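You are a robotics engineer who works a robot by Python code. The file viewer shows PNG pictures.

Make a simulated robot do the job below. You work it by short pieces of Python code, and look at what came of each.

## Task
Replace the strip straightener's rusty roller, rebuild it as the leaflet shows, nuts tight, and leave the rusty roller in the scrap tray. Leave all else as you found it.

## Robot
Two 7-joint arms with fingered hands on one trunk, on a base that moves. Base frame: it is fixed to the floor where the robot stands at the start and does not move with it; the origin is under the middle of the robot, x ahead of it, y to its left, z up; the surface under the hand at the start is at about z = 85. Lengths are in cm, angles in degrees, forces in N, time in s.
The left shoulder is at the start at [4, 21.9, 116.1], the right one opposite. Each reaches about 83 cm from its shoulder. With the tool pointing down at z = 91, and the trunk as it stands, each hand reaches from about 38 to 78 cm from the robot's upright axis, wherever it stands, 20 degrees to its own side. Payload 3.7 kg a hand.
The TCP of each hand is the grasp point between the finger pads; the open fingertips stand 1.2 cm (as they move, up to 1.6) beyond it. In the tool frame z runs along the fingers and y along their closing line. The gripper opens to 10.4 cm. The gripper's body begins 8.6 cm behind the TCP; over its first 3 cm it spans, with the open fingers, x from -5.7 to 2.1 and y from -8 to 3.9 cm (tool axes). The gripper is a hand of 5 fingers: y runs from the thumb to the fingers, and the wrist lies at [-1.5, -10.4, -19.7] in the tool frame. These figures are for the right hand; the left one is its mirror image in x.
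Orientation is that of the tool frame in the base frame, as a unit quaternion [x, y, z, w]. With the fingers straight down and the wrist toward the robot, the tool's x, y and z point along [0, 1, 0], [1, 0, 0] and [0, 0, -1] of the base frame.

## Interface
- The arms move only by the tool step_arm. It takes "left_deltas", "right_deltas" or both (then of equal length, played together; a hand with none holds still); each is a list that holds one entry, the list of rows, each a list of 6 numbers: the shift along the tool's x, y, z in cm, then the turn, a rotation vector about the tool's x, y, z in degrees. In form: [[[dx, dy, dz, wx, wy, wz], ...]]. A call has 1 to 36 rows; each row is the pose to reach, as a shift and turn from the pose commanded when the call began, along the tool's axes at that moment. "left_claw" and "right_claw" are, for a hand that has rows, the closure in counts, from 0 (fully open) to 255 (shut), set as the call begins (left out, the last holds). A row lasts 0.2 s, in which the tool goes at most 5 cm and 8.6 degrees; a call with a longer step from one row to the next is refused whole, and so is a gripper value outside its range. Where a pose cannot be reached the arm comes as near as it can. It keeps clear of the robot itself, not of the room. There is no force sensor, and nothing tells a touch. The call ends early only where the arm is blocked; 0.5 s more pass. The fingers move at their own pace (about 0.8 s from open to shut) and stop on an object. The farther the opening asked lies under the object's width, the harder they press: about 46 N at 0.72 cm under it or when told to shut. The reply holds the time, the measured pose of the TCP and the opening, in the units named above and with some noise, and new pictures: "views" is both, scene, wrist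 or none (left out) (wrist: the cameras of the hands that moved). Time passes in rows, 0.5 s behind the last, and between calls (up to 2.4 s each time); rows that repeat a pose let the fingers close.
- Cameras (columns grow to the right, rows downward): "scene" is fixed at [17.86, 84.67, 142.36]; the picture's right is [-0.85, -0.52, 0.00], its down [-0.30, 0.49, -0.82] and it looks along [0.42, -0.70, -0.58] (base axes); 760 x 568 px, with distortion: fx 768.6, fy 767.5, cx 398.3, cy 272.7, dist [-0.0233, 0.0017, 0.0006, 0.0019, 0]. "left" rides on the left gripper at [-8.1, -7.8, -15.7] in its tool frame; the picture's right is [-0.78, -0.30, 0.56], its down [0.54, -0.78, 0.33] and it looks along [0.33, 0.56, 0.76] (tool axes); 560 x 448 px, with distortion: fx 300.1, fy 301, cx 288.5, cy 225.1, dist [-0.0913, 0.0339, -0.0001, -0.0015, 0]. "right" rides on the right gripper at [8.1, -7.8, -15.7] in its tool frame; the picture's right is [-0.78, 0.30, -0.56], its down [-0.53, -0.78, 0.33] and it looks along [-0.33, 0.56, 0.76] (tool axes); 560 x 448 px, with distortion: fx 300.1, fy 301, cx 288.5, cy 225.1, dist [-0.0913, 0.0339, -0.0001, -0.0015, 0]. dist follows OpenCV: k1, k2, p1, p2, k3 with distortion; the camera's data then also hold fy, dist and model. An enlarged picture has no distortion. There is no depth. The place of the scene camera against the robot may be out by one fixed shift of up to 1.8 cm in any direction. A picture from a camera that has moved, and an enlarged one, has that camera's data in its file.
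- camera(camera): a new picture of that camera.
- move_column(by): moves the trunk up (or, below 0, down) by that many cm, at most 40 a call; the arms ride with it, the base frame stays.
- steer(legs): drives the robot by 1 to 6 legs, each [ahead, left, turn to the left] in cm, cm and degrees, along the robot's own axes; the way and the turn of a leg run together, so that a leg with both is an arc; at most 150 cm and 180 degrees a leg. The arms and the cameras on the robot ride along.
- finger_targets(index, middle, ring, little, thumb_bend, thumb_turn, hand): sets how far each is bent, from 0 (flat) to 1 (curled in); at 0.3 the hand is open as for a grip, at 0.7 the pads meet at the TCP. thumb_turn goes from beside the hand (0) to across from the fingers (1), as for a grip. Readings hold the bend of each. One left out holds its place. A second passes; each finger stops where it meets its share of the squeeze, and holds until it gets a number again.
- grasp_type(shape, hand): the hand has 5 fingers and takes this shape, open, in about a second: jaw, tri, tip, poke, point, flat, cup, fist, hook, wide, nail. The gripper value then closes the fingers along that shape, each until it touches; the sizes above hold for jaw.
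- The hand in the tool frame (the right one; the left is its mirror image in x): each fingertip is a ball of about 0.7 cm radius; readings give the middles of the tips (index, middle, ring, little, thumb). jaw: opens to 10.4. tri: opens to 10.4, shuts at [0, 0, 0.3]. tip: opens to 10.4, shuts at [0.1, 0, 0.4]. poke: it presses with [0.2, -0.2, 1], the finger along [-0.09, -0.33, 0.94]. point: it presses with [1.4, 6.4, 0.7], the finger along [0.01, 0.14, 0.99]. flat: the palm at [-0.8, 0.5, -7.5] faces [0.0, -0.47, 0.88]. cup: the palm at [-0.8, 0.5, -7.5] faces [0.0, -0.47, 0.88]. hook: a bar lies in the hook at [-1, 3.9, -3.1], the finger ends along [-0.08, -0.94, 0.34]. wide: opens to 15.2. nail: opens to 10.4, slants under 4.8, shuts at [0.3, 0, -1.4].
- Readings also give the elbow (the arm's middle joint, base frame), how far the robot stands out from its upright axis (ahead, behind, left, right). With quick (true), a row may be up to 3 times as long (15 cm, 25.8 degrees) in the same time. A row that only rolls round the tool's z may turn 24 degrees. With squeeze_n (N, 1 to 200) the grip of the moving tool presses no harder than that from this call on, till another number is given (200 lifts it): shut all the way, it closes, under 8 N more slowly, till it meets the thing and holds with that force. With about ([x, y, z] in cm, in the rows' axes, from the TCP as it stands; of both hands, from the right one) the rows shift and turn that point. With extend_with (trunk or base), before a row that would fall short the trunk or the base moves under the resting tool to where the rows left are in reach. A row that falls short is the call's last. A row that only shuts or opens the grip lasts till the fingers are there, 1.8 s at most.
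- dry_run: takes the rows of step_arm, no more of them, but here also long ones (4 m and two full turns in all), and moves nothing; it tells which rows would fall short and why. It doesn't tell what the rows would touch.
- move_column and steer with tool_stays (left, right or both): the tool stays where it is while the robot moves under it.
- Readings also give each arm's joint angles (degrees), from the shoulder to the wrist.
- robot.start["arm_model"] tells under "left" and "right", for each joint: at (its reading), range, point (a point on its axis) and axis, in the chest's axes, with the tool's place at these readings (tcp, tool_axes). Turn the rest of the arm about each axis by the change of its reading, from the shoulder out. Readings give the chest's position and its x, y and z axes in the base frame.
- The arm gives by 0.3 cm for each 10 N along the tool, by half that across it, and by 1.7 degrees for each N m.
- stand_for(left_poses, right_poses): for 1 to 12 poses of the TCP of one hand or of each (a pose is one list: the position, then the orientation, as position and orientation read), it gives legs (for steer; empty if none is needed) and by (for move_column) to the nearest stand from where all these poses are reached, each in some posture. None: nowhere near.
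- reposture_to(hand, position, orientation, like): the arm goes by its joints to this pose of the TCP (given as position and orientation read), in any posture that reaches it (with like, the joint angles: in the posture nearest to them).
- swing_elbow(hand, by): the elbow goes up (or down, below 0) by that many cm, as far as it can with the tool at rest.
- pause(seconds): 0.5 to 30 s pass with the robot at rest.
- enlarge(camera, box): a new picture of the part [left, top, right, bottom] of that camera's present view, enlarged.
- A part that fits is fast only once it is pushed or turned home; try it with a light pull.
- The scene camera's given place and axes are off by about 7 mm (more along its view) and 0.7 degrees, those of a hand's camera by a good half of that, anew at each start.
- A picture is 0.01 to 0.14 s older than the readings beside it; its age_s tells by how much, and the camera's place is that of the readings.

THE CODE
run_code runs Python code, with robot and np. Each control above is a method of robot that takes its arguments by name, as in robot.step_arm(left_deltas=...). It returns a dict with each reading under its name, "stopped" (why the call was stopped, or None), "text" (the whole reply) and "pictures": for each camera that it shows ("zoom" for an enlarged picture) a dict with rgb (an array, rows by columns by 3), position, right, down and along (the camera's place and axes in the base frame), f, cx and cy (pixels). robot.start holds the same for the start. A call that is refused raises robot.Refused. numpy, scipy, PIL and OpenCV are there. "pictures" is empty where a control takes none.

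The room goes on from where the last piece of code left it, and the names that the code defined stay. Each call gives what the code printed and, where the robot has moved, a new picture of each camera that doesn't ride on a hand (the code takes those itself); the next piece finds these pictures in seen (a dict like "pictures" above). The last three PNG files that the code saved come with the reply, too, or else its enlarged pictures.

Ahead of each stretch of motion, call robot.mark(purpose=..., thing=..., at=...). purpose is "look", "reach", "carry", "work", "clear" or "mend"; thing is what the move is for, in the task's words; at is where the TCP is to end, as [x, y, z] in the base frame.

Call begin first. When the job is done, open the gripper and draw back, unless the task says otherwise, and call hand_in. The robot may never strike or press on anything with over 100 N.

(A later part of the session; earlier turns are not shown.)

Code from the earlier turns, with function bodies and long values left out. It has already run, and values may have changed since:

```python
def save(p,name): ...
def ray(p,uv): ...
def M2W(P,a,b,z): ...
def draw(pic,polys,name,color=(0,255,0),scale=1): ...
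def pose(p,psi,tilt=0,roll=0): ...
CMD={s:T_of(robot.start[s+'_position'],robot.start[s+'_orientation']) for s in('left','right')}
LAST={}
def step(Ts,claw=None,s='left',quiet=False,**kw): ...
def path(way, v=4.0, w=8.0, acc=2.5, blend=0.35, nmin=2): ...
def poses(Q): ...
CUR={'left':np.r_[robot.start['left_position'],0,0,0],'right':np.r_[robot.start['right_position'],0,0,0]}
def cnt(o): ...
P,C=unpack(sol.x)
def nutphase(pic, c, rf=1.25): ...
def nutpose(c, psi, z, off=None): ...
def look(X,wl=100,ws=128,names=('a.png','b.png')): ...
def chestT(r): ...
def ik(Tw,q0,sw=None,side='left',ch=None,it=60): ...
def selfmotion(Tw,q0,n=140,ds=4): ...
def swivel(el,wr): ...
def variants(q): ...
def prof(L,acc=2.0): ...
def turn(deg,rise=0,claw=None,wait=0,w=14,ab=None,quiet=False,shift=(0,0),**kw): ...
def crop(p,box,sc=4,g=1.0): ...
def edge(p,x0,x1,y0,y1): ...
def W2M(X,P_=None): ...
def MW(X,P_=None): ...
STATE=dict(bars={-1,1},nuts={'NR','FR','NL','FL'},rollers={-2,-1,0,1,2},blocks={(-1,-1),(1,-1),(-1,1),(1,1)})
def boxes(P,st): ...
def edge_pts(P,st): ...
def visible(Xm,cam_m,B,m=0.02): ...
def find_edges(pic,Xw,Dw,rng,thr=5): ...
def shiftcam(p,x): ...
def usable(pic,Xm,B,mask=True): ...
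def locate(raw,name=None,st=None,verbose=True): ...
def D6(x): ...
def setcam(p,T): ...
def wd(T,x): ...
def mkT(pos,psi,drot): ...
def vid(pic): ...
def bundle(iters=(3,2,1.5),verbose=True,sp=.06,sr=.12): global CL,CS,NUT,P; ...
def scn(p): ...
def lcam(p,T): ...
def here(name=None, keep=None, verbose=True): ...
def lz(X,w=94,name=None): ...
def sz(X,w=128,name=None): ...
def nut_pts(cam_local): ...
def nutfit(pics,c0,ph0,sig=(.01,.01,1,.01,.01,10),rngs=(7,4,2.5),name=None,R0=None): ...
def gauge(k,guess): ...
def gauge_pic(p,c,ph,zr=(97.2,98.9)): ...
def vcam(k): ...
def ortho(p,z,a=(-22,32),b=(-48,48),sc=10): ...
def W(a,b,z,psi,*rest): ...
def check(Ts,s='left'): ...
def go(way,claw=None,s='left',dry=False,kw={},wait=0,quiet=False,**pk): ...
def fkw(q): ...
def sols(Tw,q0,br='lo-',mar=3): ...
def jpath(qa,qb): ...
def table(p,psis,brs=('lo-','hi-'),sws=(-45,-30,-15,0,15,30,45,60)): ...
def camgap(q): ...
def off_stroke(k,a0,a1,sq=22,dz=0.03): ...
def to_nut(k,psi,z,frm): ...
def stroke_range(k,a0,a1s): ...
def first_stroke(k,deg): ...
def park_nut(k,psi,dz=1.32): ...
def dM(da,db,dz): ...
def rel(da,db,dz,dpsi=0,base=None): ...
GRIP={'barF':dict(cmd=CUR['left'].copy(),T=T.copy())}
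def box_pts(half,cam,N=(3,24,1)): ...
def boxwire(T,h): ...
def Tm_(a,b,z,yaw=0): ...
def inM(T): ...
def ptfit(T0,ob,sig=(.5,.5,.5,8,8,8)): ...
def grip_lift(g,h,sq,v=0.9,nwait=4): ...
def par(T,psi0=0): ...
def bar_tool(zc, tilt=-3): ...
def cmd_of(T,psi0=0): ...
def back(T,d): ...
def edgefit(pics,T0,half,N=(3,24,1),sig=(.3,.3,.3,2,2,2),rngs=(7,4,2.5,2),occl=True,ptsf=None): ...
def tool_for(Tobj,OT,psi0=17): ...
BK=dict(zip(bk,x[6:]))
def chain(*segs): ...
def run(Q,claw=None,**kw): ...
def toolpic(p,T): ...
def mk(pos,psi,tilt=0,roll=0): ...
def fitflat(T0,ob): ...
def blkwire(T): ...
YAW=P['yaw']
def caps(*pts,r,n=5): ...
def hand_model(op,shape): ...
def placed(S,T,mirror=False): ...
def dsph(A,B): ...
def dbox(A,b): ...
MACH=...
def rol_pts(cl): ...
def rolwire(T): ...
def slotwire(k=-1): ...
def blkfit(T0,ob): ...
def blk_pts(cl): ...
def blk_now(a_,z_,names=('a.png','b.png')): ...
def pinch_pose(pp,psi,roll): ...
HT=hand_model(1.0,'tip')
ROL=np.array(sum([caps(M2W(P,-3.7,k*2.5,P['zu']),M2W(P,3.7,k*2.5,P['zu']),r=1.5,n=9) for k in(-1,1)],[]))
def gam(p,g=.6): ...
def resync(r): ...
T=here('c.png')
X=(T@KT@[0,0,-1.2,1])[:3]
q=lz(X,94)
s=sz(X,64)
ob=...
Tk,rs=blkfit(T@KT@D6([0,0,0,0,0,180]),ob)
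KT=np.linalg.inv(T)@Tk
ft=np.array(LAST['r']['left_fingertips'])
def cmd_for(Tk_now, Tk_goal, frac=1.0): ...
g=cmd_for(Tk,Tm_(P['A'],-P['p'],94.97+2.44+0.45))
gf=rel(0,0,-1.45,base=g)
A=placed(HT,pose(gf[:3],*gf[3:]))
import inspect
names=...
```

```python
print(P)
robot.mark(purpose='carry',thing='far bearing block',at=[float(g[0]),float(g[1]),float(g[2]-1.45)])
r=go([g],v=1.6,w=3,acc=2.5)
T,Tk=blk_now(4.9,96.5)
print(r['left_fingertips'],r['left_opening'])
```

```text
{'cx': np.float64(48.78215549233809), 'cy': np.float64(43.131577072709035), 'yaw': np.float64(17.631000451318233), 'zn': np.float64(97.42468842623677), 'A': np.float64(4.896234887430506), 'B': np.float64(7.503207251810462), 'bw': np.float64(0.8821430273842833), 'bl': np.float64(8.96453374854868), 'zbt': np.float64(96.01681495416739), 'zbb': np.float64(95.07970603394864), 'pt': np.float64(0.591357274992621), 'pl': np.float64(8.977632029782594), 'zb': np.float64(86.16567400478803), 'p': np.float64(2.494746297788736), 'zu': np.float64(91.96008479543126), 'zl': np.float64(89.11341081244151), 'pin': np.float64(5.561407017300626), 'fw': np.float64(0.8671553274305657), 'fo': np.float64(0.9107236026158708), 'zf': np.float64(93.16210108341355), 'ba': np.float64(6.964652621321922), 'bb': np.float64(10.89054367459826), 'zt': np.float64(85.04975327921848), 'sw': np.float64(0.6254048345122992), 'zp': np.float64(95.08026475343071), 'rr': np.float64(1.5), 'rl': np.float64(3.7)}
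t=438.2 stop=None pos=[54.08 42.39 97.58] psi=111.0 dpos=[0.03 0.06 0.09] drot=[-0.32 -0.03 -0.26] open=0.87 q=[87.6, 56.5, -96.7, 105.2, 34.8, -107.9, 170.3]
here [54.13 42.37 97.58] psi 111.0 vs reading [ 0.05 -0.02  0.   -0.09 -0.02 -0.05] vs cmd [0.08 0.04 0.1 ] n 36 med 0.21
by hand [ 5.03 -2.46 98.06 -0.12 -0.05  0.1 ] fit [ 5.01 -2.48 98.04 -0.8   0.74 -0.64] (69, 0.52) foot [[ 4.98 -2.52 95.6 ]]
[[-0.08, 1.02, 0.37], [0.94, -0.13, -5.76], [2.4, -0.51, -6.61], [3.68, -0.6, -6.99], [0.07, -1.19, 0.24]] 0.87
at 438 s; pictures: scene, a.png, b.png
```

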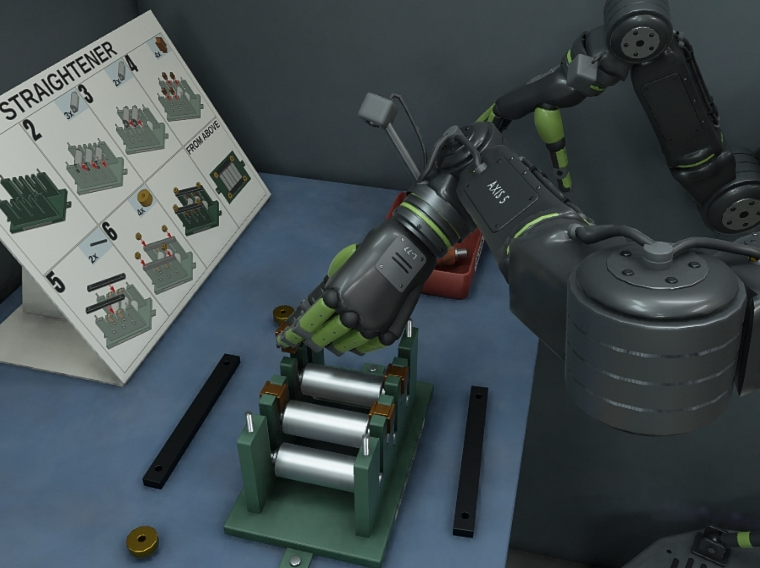

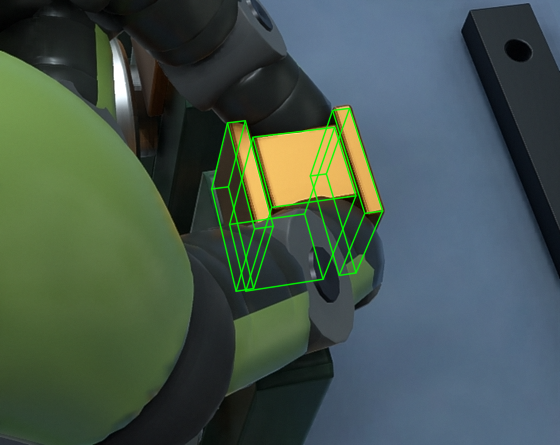

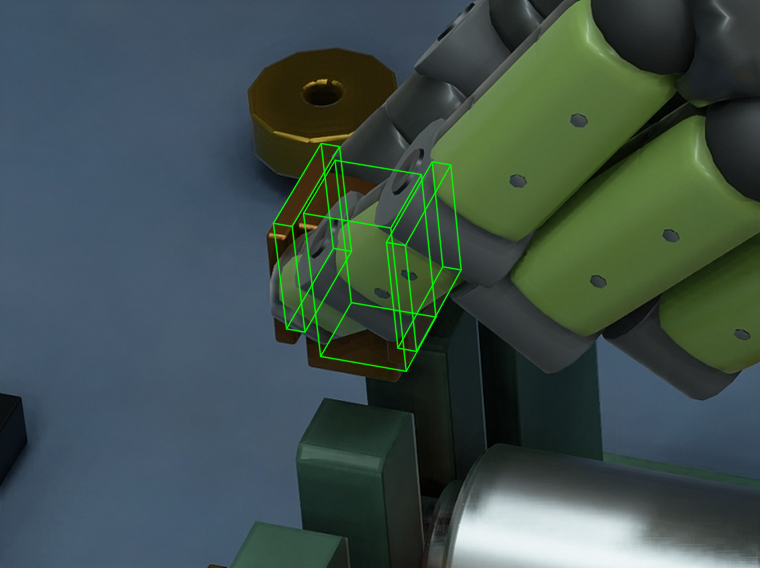

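```python
X=M2W(P,4.9,-2.5,96.3)
s=sz(X,80);q=lz(M2W(P,4.9,-2.5,97),80)
s2=dict(s);s2['rgb']=gam(s,.6)['rgb'] if isinstance(gam(s,.6),dict) else gam(s,.6)
draw(s2,slotwire(-1),'a.png')
q2=dict(q);q2['rgb']=gam(q,.7)['rgb'] if isinstance(gam(q,.7),dict) else gam(q,.7)
draw(q2,slotwire(-1),'b.png')
print(s['f'],q['f'])
```

```text
7250.3 2067.4
at 438 s; pictures: a.png, b.png
```

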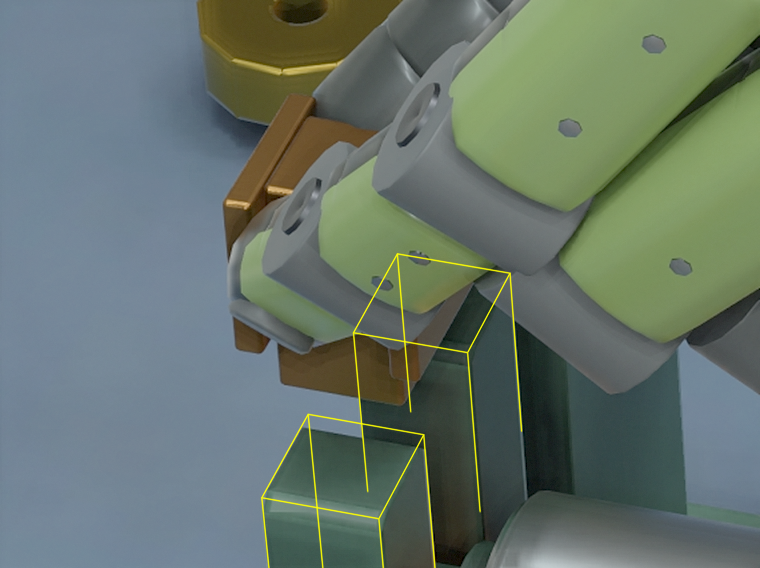

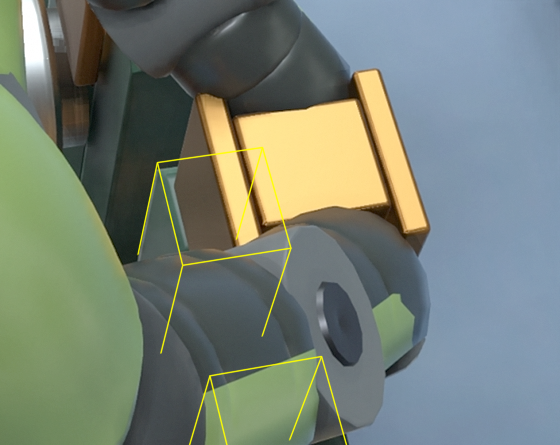

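```python
ob=[(s,(223,201),'(fo,fw,0)'),(s,(288,94),'(fo,-fw,0)'),(s,(314,97),'(fi,-fw,0)'),(s,(249,206),'(fi,fw,0)'),
(s,(235,350),'(fo,fw,-fh)'),(s,(264,354),'(fi,fw,-fh)'),(s,(281,384),'(wa,wb,-H)'),(s,(405,405),'(-wa,wb,-H)'),(s,(391,376),'(-fi,fw,-fh)'),(s,(419,381),'(-fo,fw,-fh)'),
(q,(380,69),'(fo,fw,0)'),(q,(353,72),'(fi,fw,0)'),(q,(430,230),'(fo,-fw,0)'),(q,(403,234),'(fi,-fw,0)'),(q,(196,92),'(-fo,fw,0)'),(q,(236,248),'(-fo,-fw,0)'),(q,(174,187),'(-fo,fw,-fh)')]
Tk2,res=blkfit(Tk,ob);print(inM(Tk2),res.round(1).tolist())
Tk3,ql=edgefit([q,s],Tk2,None,sig=(.1,.1,.1,2,2,2),rngs=(4,3,2.5),ptsf=blk_pts);print(inM(Tk3),ql,W2M((Tk3@[0,0,-2.45,1])[:3]))
draw(s2,blkwire(Tk3),'a.png');draw(q2,blkwire(Tk3),'b.png');0
```

```text
[ 5.09 -2.39 97.9   0.63  0.68 -0.8 ] [[-1.6, -0.7], [0.3, -0.7], [-0.3, 0.6], [-1.8, -1.2], [2.7, -1.1], [-0.8, -0.6], [3.1, 1.4], [-2.7, 1.3], [0.5, -0.0], [-1.8, -0.5], [-0.3, 2.0], [1.2, 2.0], [-2.4, -3.8], [-2.0, -4.1], [1.4, 0.2], [0.8, 4.6], [-1.2, 0.2]]
[ 5.08 -2.4  97.88 -0.48  0.4  -0.48] (80, 0.51) [[ 5.06 -2.42 95.43]]
at 438 s; pictures: a.png, b.png
```

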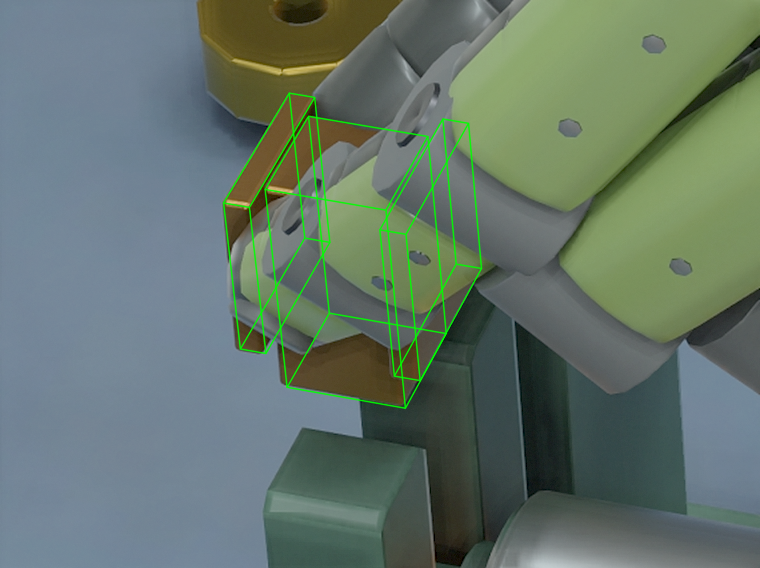

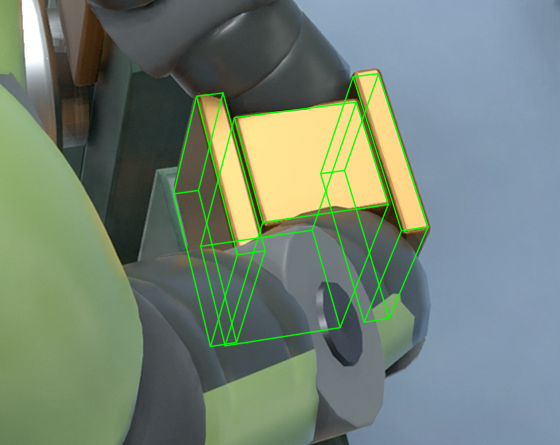

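```python
KT=np.linalg.inv(LAST['T'])@Tk3
g1=rel(-0.19,-0.08,-0.1,dpsi=.5);g2=rel(-0.19,-0.08,-0.75,dpsi=.5)
r=go([g1,g2],v=.4,w=2,acc=2.5)
T=here();X=M2W(P,4.9,-2.5,96);s=sz(X,80);q=lz(M2W(P,4.9,-2.5,96.5),80)
Tk,ql=edgefit([q,s],T@KT,None,sig=(.1,.1,.1,2,2,2),rngs=(5,3,2.5),ptsf=blk_pts);print('hand',inM(T@KT),'fit',inM(Tk),ql,W2M((Tk@[0,0,-2.45,1])[:3]))
def G(p,g_=.6):
    o=gam(p,g_)
    if isinstance(o,dict): return o
    d=dict(p);d['rgb']=o;return d
draw(G(s),blkwire(Tk),'a.png');draw(G(q,.7),blkwire(Tk)+slotwire(-1),'b.png');save(G(s),'c.png')
```

```text
t=439.7 stop=None pos=[53.96 42.01 96.75] psi=111.4 dpos=[ 0.07 -0.18  0.01] drot=[-0.26  0.08 -0.35] open=0.87 q=[86.6, 56.1, -96.7, 105.2, 34.7, -108.2, 171.5]
here [53.97 42.09 96.76] psi 111.3 vs reading [ 0.01  0.08  0.01 -0.09 -0.02 -0.08] vs cmd [ 0.07 -0.11  0.02] n 36 med 0.41
hand [ 4.84 -2.62 97.06 -0.4   0.49 -0.11] fit [ 4.83 -2.63 97.06  2.15 -0.83  0.73] (71, 0.32) [[ 4.87 -2.53 94.61]]
at 440 s; pictures: scene, a.png, b.png, c.png
```

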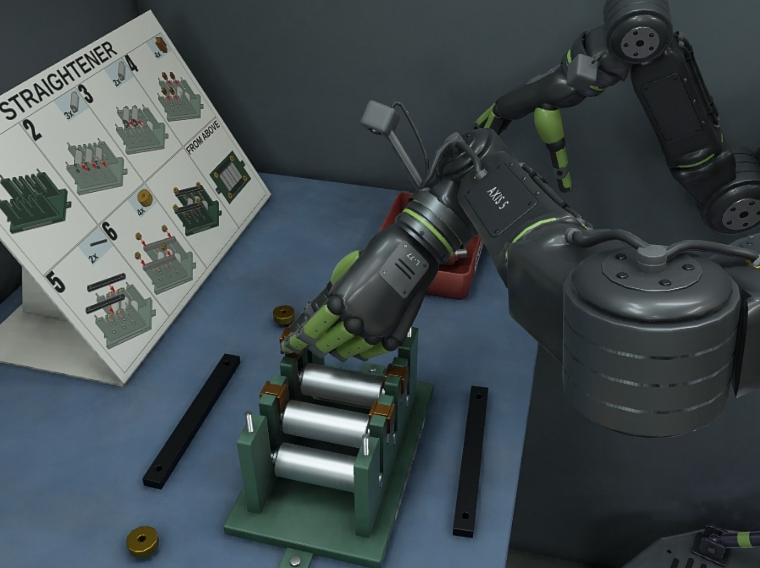

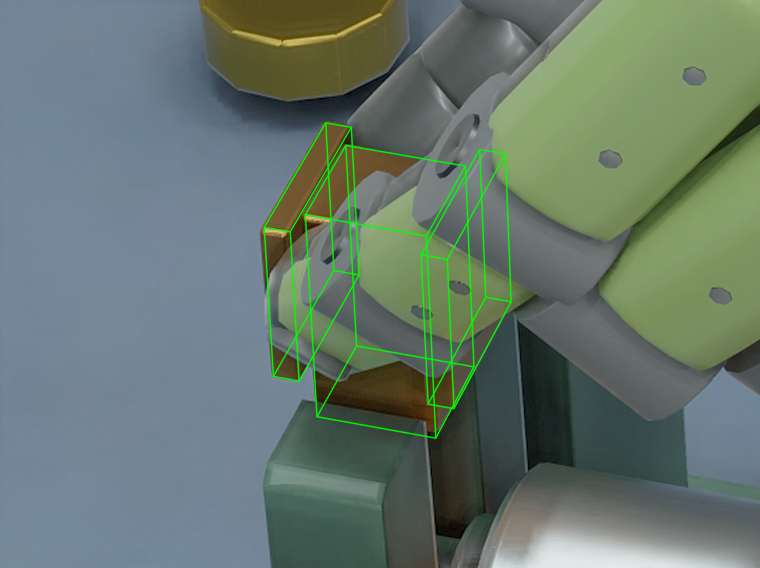

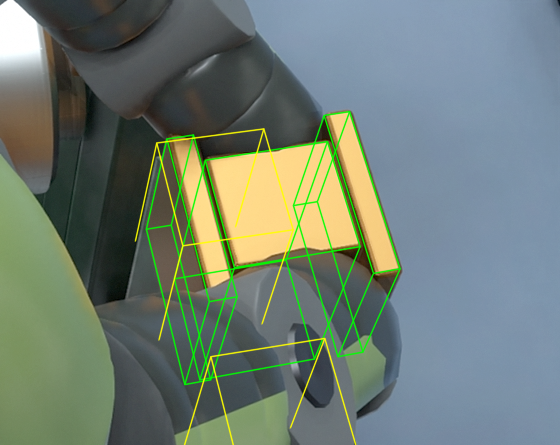

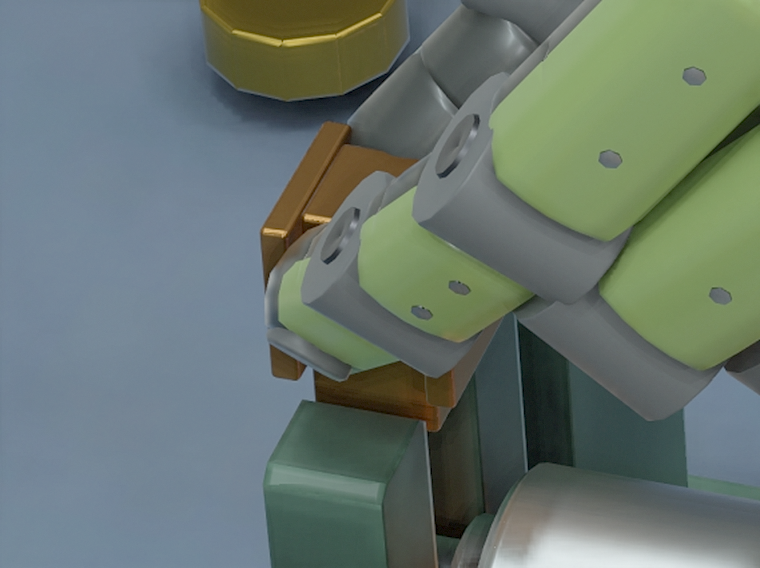

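```python
ob=[(s,(261,229),'(fo,fw,0)'),(s,(325,122),'(fo,-fw,0)'),(s,(352,126),'(fi,-fw,0)'),(s,(287,234),'(fi,fw,0)'),
(s,(273,377),'(fo,fw,-fh)'),(s,(300,381),'(fi,fw,-fh)'),(s,(439,433),'(-wa,wb,-H)'),(s,(426,403),'(-fi,fw,-fh)'),(s,(454,408),'(-fo,fw,-fh)'),
(q,(351,111),'(fo,fw,0)'),(q,(325,114),'(fi,fw,0)'),(q,(401,270),'(fo,-fw,0)'),(q,(375,274),'(fi,-fw,0)'),(q,(166,137),'(-fo,fw,0)'),(q,(210,289),'(-fo,-fw,0)')]
Tk2,res=blkfit(T@KT,ob);print(inM(Tk2),res.round(1).tolist())
Tk3,ql=edgefit([q,s],T@KT,None,sig=(.1,.1,.1,.3,.3,.3),rngs=(5,3,2.5),ptsf=blk_pts);print(inM(Tk3),ql,W2M((Tk3@[0,0,-2.45,1])[:3]))
# the post's own corners in the scene picture
for uv,b_,z_ in(((303,401),-1.72,94.97),((425,421),-1.72,94.97),((270,461),-.77,94.97),((388,483),-.77,94.97)):
    o,d=ray(s,uv);t=(z_-o[2])/d[2];print(W2M(o+d*t))
draw(G(s),blkwire(Tk3)+slotwire(-1),'a.png');0
```

```text
[ 4.85 -2.6  97.07  0.72  0.24 -0.38] [[-0.5, 0.4], [0.0, 0.0], [-1.6, 0.4], [-0.7, -0.1], [1.7, -1.0], [0.1, -0.4], [-1.3, -0.0], [2.0, 0.4], [-0.3, -0.1], [0.6, 1.1], [1.0, 1.2], [-1.3, -2.6], [-2.0, -2.8], [2.8, -2.7], [-1.6, 5.9]]
[ 4.86 -2.62 97.05 -0.3   0.36 -0.26] (71, 0.42) [[ 4.84 -2.63 94.6 ]]
[[ 5.5  -1.76 94.97]]
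[[ 4.26 -1.78 94.97]]
[[ 5.5  -0.87 94.97]]
[[ 4.3  -0.86 94.97]]
at 440 s; pictures: a.png
```

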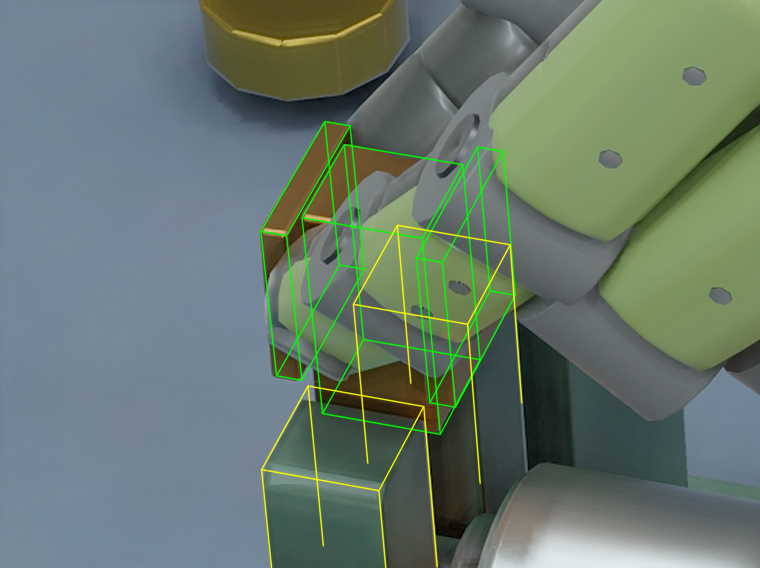

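```python
KT=np.linalg.inv(LAST['T'])@Tk3
r=go([rel(0.035,0.05,-0.12),rel(0.035,0.05,-0.6)],v=.25,w=2,acc=2.5)
T=here();s=sz(X,80);q=lz(M2W(P,4.9,-2.5,96),80)
Tk,ql=edgefit([q,s],T@KT,None,sig=(.1,.1,.1,.5,.5,.5),rngs=(5,3,2.5),ptsf=blk_pts);print('hand',inM(T@KT),'fit',inM(Tk),ql,W2M((Tk@[0,0,-2.45,1])[:3]))
draw(G(s),blkwire(Tk),'a.png');save(G(q,.7),'b.png');save(G(s),'c.png')
```

```text
t=441.0 stop=None pos=[53.93 42.22 96.15] psi=111.4 dpos=[ 0.02 -0.03  0.01] drot=[-0.26  0.08 -0.35] open=1.0 q=[85.8, 56.1, -96.9, 104.9, 34.1, -107.6, 172.0]
here [53.96 42.2  96.16] psi 111.4 vs reading [ 0.03 -0.02  0.01 -0.11 -0.03 -0.06] vs cmd [ 0.05 -0.05  0.03] n 34 med 0.34
hand [ 4.89 -2.5  96.46 -0.31  0.36 -0.24] fit [ 4.89 -2.5  96.51 -0.45 -0.58  0.42] (63, 0.4) [[ 4.91 -2.52 94.06]]
at 441 s; pictures: scene, a.png, b.png, c.png
```

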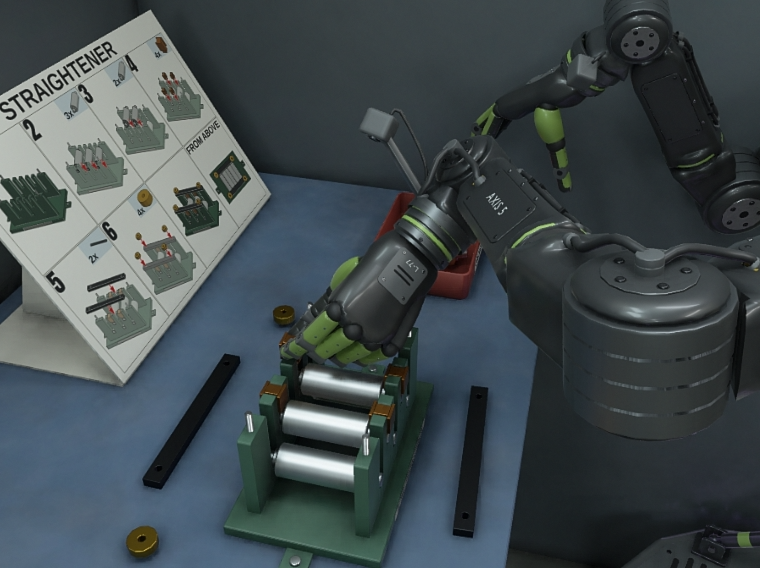

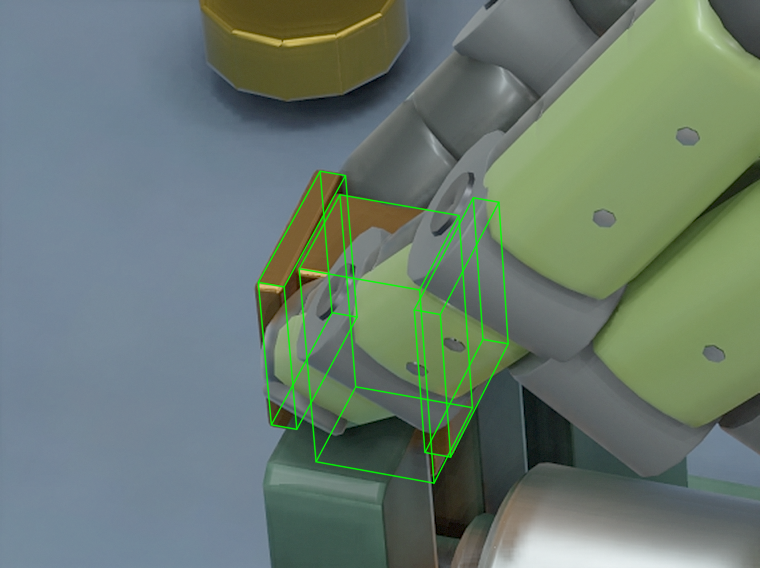

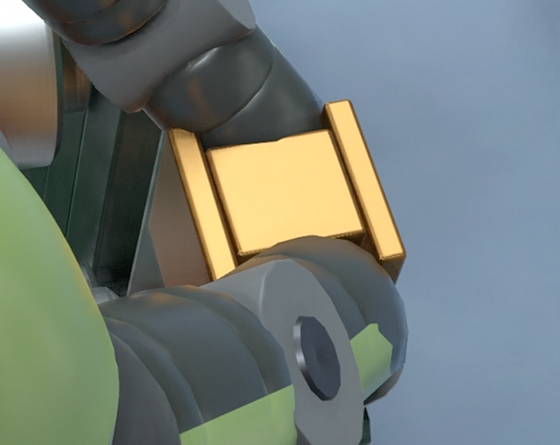

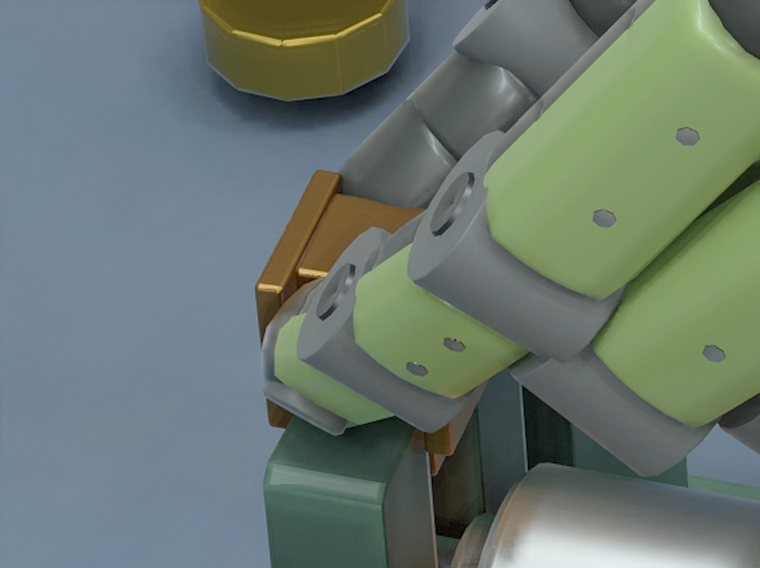

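```python
c=CUR['left'].copy()
robot.mark(purpose='clear',thing='far bearing block',at=[float(c[0]),float(c[1]),float(c[2])])
r=step([CMD['left']],cnt(2.4))
print(r['left_fingertips'])
T=here();s=sz(M2W(P,4.9,-2.5,95),100);q=lz(M2W(P,4.9,-2.5,95),100)
Tg=Tm_(4.896,-2.495,94.92)
draw(G(s),blkwire(Tg),'a.png');draw(G(q,.7),blkwire(Tg),'b.png');0
```

```text
t=442.3 stop=None pos=[53.91 42.24 96.17] psi=111.4 dpos=[-0.   -0.01  0.03] drot=[-0.26  0.08 -0.35] open=2.4 q=[85.8, 56.1, -96.9, 104.9, 34.2, -107.6, 172.0]
[[0.0, 1.99, 0.4], [0.79, -0.37, -5.13], [2.52, -0.6, -5.73], [3.67, -0.84, -6.37], [-0.01, -2.07, 0.34]]
here [53.94 42.22 96.18] psi 111.4 vs reading [ 0.03 -0.02  0.01 -0.11 -0.02 -0.07] vs cmd [ 0.03 -0.03  0.04] n 38 med 0.40
at 442 s; pictures: scene, a.png, b.png
```

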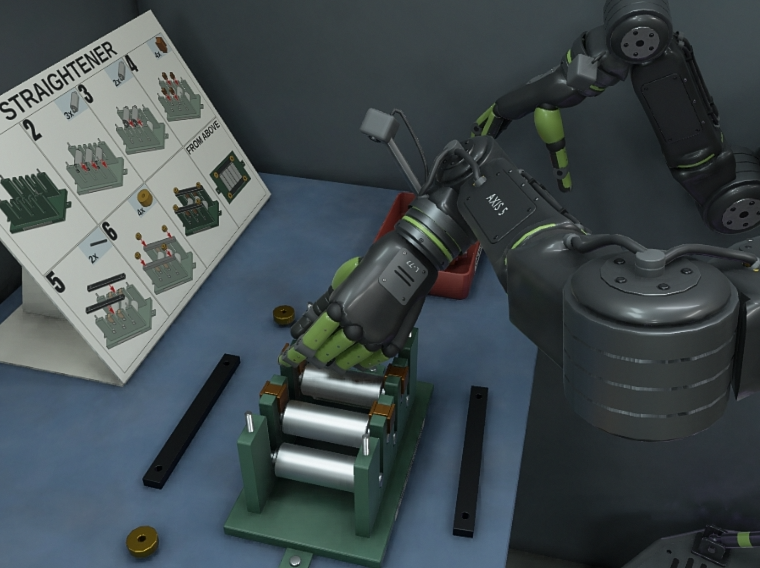

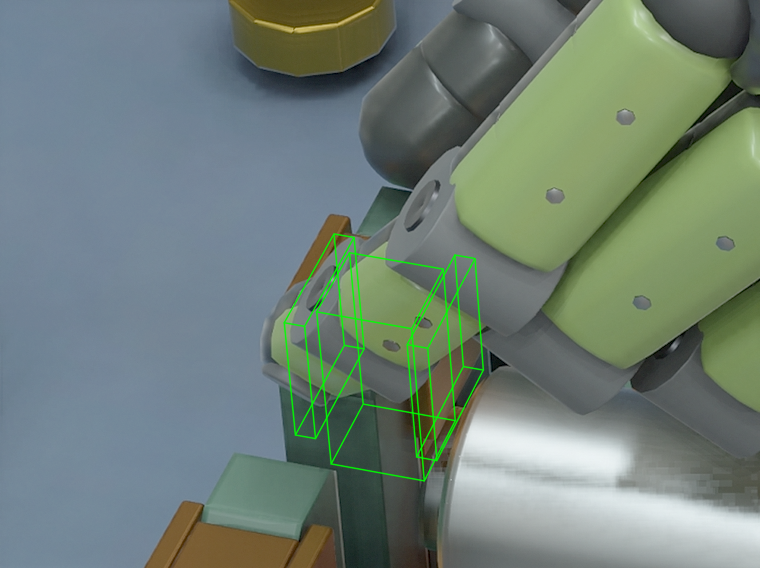

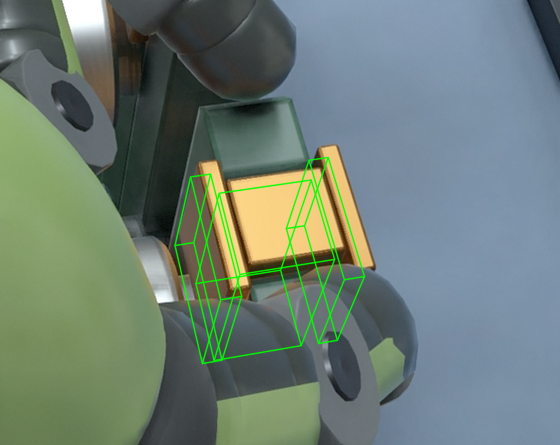

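```python
ob=[(s,(330,213),'(fo,-fw,0)'),(s,(350,216),'(fi,-fw,0)'),
(q,(337,145),'(fo,fw,0)'),(q,(318,148),'(fi,fw,0)'),(q,(376,267),'(fo,-fw,0)'),(q,(199,163),'(-fo,fw,0)'),(q,(216,160),'(-fi,fw,0)'),(q,(231,290),'(-fo,-fw,0)'),(q,(250,287),'(-fi,-fw,0)')]
Tk2,res=ptfit(Tm_(4.896,-2.495,95.2),[(p,uv,eval(e,{},BK)) for p,uv,e in ob],sig=(.1,.1,1,3,3,3));print(inM(Tk2),res.round(1).tolist())
Tk3,ql=edgefit([q,s],Tk2,None,sig=(.05,.05,.1,1,1,1),rngs=(4,3,2.5),ptsf=blk_pts);print(inM(Tk3),ql)
s=sz(M2W(P,4.3,-2.5,93),64);save(G(s,.5),'a.png');q=lz(M2W(P,4.3,-2.5,94),94);save(G(q,.5),'b.png')
s3=sz(M2W(P,0,-1,93),200);save(G(s3,.6),'c.png')
```

```text
[ 4.94 -2.55 95.27  2.45  1.88  0.53] [[-1.1, -0.4], [-1.0, -0.6], [-0.4, 0.0], [-0.7, -0.4], [-2.2, 0.6], [-0.7, 0.2], [2.4, 0.6], [-1.3, 0.1], [0.7, -0.2]]
[ 4.96 -2.52 95.21  2.19  2.35  0.77] (41, 0.73)
at 442 s; pictures: a.png, b.png, c.png
```

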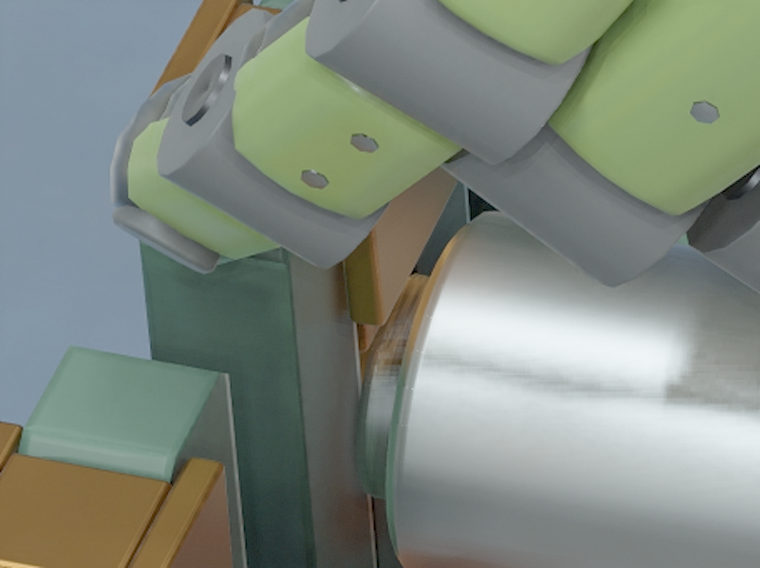

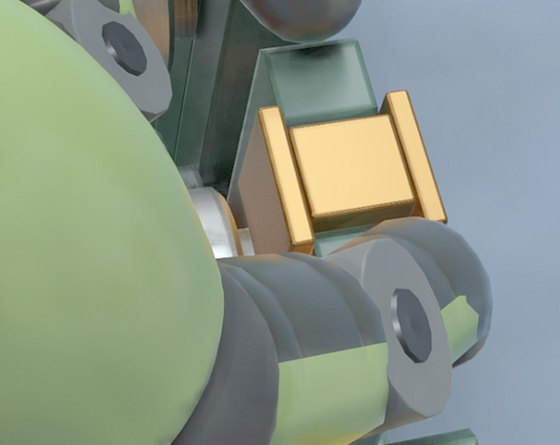

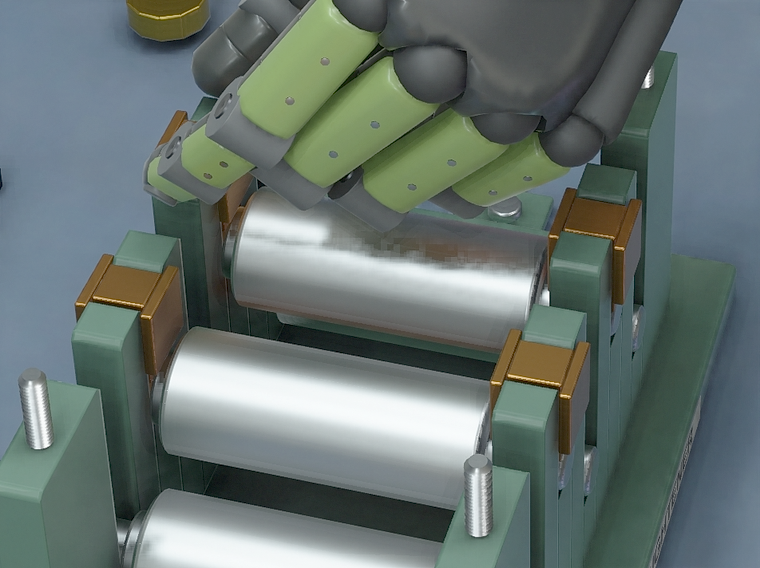

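```python
print(ROL if not hasattr(ROL,'shape') else ROL.shape)
def ring(a,b,z,r,n=49):
    t=np.linspace(0,2*np.pi,n);return np.array([M2W(P,a,b+r*np.cos(u),z+r*np.sin(u)) for u in t])
sA=sz(M2W(P,4.0,-2.5,92.5),64);sB=sz(M2W(P,4.0,2.5,92.5),64);sC=sz(M2W(P,-4.0,0,92.5),100)
def rw(b,sg): return [ring(sg*3.7,b,91.96,1.5),(ring(sg*4.0,b,91.96,1.0),(255,0,0))]
draw(G(sA,.6),rw(-2.495,1)+[(w_,(0,255,255)) for w_ in blkwire(Tk3)],'a.png');draw(G(sB,.6),rw(2.495,1)+[(w_,(0,255,255)) for w_ in blkwire(Tm_(4.896,2.495,94.92))],'b.png');draw(G(sC,.6),rw(2.495,-1)+rw(-2.495,-1),'c.png');0
```

```text
(18, 4)
at 442 s; pictures: a.png, b.png, c.png
```

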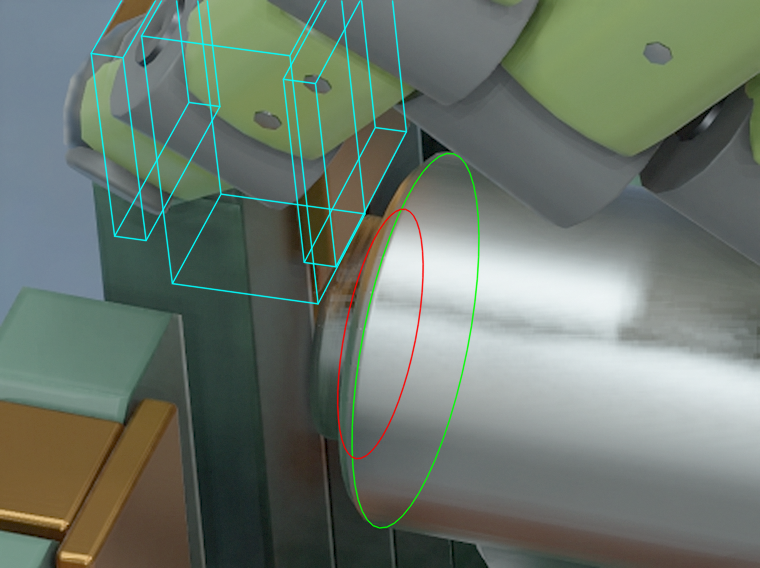

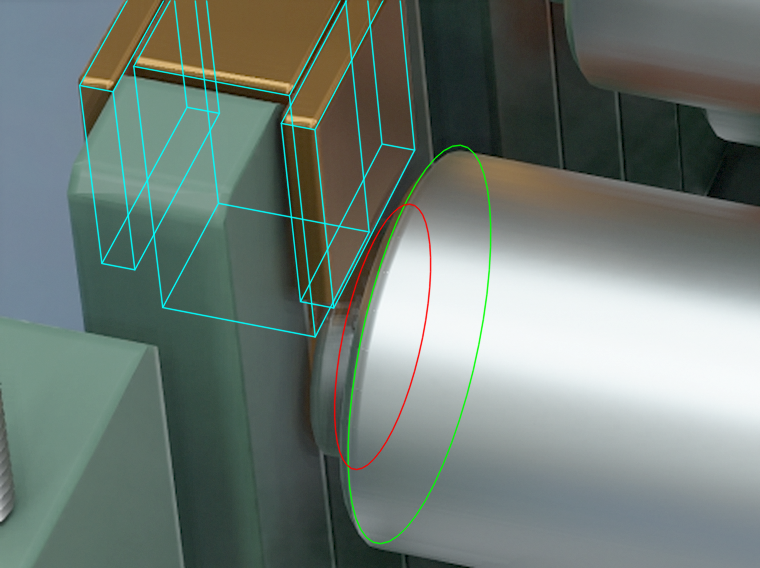

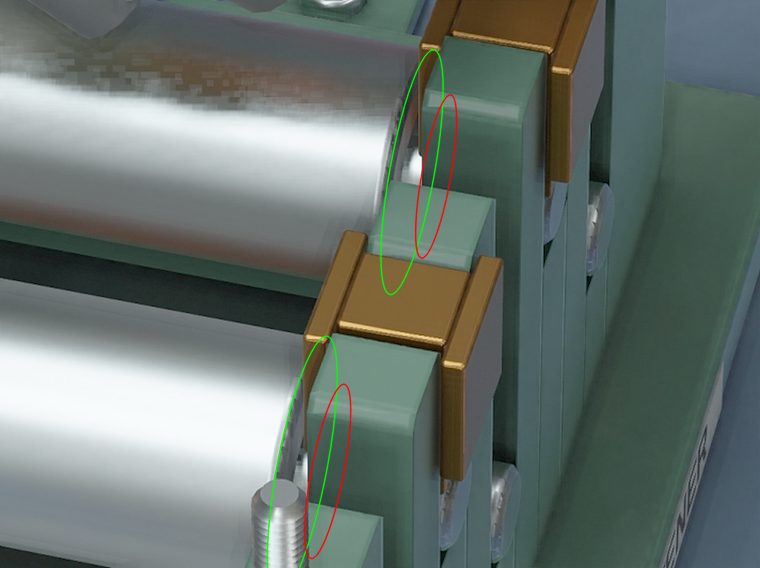

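```python
print(MACH if not isinstance(MACH,dict) else MACH.keys())
c=CUR['left'].copy()
gB=W(4.93,-2.51,95.2,YAW,0,0)
print(gB,GRIP['blkF'])
way=[[c[0],c[1],98.2,c[3],c[4],c[5]+3],[gB[0],gB[1],99.6,70,-1,-20],[gB[0],gB[1],98.3,YAW+4,0,0],gB]
Q=path([c]+way,v=2.5,w=8,acc=2.5,blend=.45);print(len(Q))
BX=boxes(P,STATE);print(list(BX.keys()))
for qq in Q[::2]:
    H=placed(hand_model(3.4,'tip'),pose(qq[:3],*qq[3:]));d={k:dbox(H,b) for k,b in BX.items()};k=min(d,key=d.get);print(qq.round(1),k,round(d[k],2))
go(way,dry=True,v=2.5,w=8,acc=2.5,blend=.45)
```

```text
[(-5.6, -4.3, -9, 9, 85, 95.1), (4.3, 5.6, -9, 9, 85, 95.1), (-5.2, -4.6, -7.8, -7.2, 95, 97), (4.6, 5.2, -7.8, -7.2, 95, 97), (-5.2, -4.6, 7.2, 7.8, 95, 97), (4.6, 5.2, 7.2, 7.8, 95, 97), (-7, 7, -11, 11, 85, 86.2)]
[np.float64(54.240821052780554), np.float64(42.20270539152234), np.float64(95.25), np.float64(17.631000451318233), 0, 0] {'cmd': array([54.21, 42.16, 94.95, 17.62,  0.  ,  0.  ]), 'T': array([[-0.3 ,  0.95, -0.  , 54.27],
       [ 0.95,  0.3 , -0.  , 42.2 ],
       [-0.  , -0.  , -1.  , 94.71],
       [ 0.  ,  0.  ,  0.  ,  1.  ]])}
17
['base', ('post', -1, 0), ('post', -1, 1), ('post', -1, 2), ('post', -1, 3), ('post', -1, 4), ('post', -1, 5), ('fill', -1, -2), ('fill', -1, -1), ('fill', -1, 0), ('fill', -1, 1), ('fill', -1, 2), ('post', 1, 0), ('post', 1, 1), ('post', 1, 2), ('post', 1, 3), ('post', 1, 4), ('post', 1, 5), ('fill', 1, -2), ('fill', 1, -1), ('fill', 1, 0), ('fill', 1, 1), ('fill', 1, 2), ('blk', -1, 1), ('blk', 1, 1), ('blk', -1, -1), ('rol', 0), ('rol', 1), ('rol', 2), ('rol', -1), ('rol', -2)]
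[ 53.9  42.3  96.6 109.8  -2.8 -44.5] ('post', 1, 1) 0.54
[ 54.   42.2  98.4 102.8  -2.5 -38.3] ('post', 1, 1) 2.33
[ 54.1  42.2  98.9  89.4  -1.9 -30.8] ('post', 1, 1) 2.79
[ 54.2  42.2  99.3  75.8  -1.3 -23.6] ('post', 1, 1) 3.15
[ 54.2  42.2  99.3  62.   -0.9 -16.9] ('post', 1, 1) 3.27
[ 54.2  42.2  99.   47.8  -0.5 -10.8] ('post', 1, 2) 3.11
[54.2 42.2 98.6 33.6 -0.2 -5. ] ('post', 1, 2) 2.84
[54.2 42.2 97.2 20.2 -0.  -0. ] ('post', 1, 2) 1.77
[54.2 42.2 95.2 17.6  0.   0. ] ('rol', -1) 0.79
17 every row is in reach
at 442 s; pictures: scene
```

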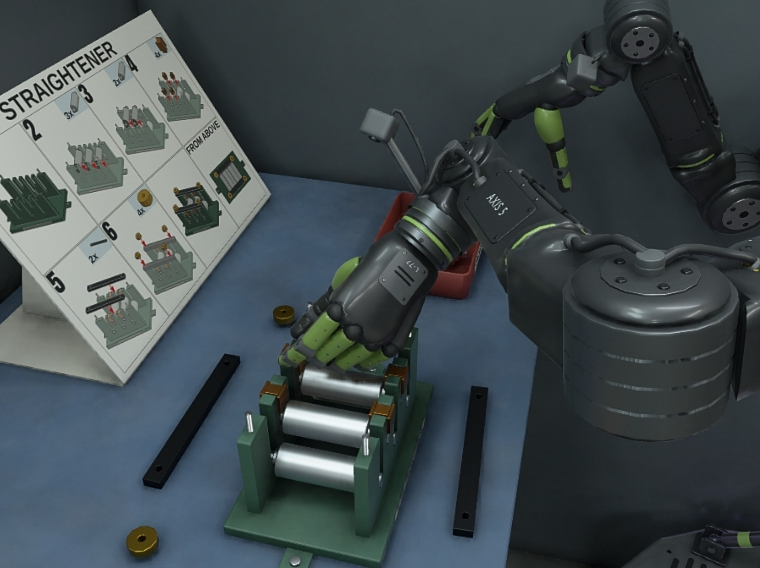

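```python
robot.mark(purpose='reach',thing='far bearing block',at=[float(v) for v in M2W(P,4.93,-2.51,95.2)])
r=go(way,claw=cnt(3.4),v=2.5,w=8,acc=2.5,blend=.45)
T=here();X=M2W(P,4.9,-2.5,94.5);s=sz(X,100);q=lz(X,110)
Tk,ql=edgefit([q,s],Tk3,None,sig=(.1,.1,.2,2,2,2),rngs=(5,3,2.5),ptsf=blk_pts);print('fit',inM(Tk),ql,'tcp',W2M(T[:3,3]))
draw(G(s),blkwire(Tk),'a.png');draw(G(q,.7),blkwire(Tk),'b.png');print(r['left_fingertips'])
```

```text
t=446.1 stop=None pos=[54.12 42.31 95.15] psi=17.0 dpos=[-0.12  0.11 -0.1 ] drot=[-0.02  0.16 -0.64] open=3.18 q=[93.7, 70.7, -95.7, 96.3, 63.4, -61.7, 50.1]
here [54.24 42.2  95.2 ] psi 17.1 vs reading [ 0.12 -0.11  0.05 -0.09  0.04  0.07] vs cmd [-0.   -0.   -0.05] n 116 med 0.28
fit [ 4.94 -2.52 95.22 -0.09  1.79 -0.82] (96, 0.53) tcp [[ 4.92 -2.54 95.2 ]]
[[0.01, 2.32, 0.42], [0.81, -0.44, -4.77], [2.54, -0.64, -5.4], [3.59, -0.83, -6.26], [0.08, -2.59, 0.31]]
at 446 s; pictures: scene, a.png, b.png
```

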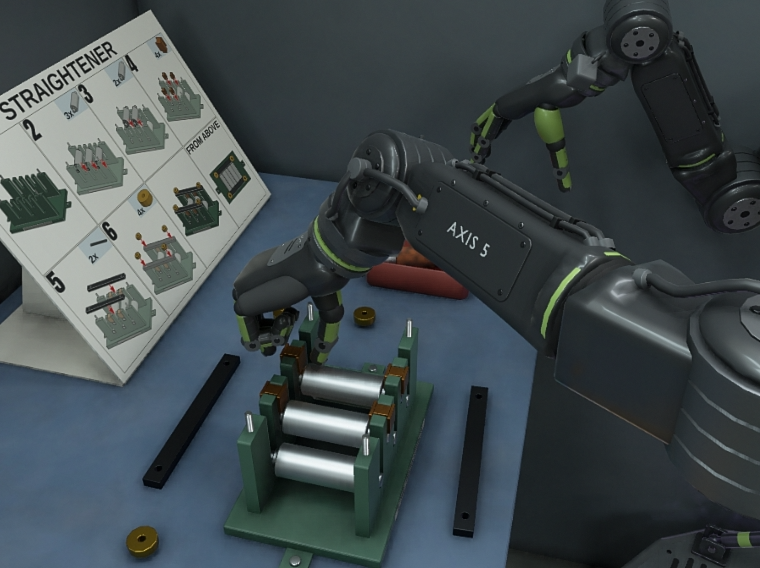

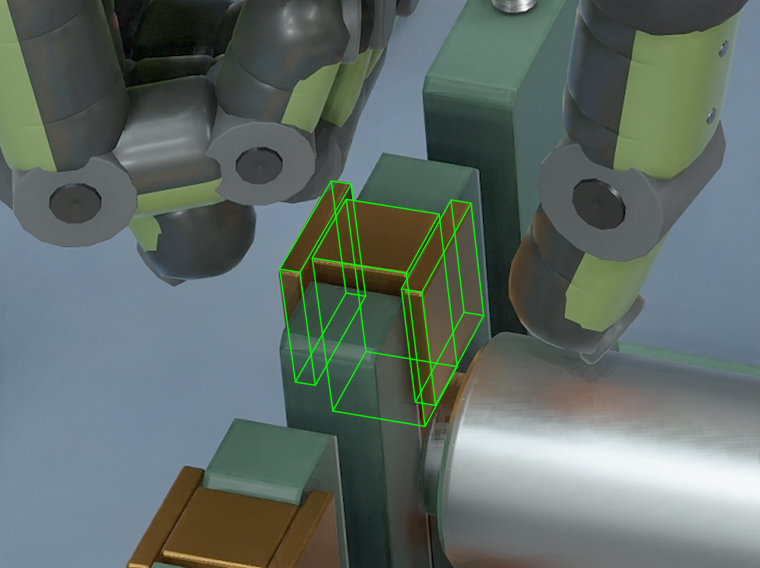

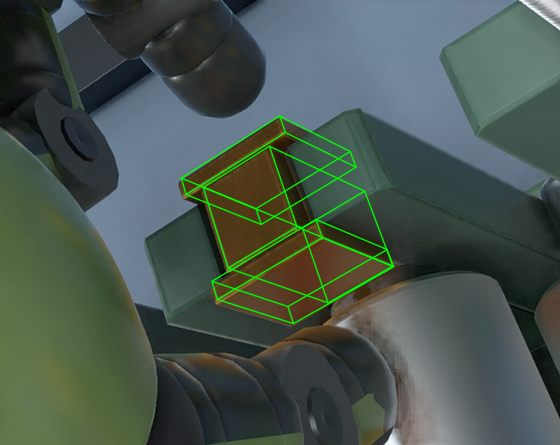

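```python
gp=rel(0.97,0.03,-0.3)
robot.mark(purpose='work',thing='far bearing block',at=[float(v) for v in gp[:3]])
r=go([rel(0.55,0.02,-0.28),gp],v=.35,w=3,acc=2.5)
T=here();s=sz(X,100);q=lz(X,110)
Tk,ql=edgefit([q,s],Tk,None,sig=(.1,.1,.3,2,2,2),rngs=(12,7,4,2.5),ptsf=blk_pts);print('fit',inM(Tk),ql,'tcp',W2M(T[:3,3]))
draw(G(s),blkwire(Tk),'a.png');draw(G(q,.7),blkwire(Tk),'b.png');print(r['left_fingertips'])
```

```text
t=447.5 stop=None pos=[55.11 42.49 95.01] psi=17.1 dpos=[-0.05 -0.04  0.06] drot=[-0.09  0.07 -0.55] open=3.26 q=[93.2, 69.5, -95.5, 93.8, 63.9, -60.9, 49.1]
here [55.11 42.51 94.98] psi 17.1 vs reading [ 0.    0.02 -0.03 -0.04  0.02  0.06] vs cmd [-0.04 -0.01  0.03] n 99 med 0.27
fit [ 4.94 -2.52 95.22  0.47  1.68 -0.55] (73, 0.58) tcp [[ 5.85 -2.51 94.98]]
[[0.01, 2.32, 0.42], [0.81, -0.44, -4.77], [2.54, -0.64, -5.4], [3.59, -0.83, -6.26], [-0.01, -2.59, 0.31]]
at 448 s; pictures: scene, a.png, b.png
```

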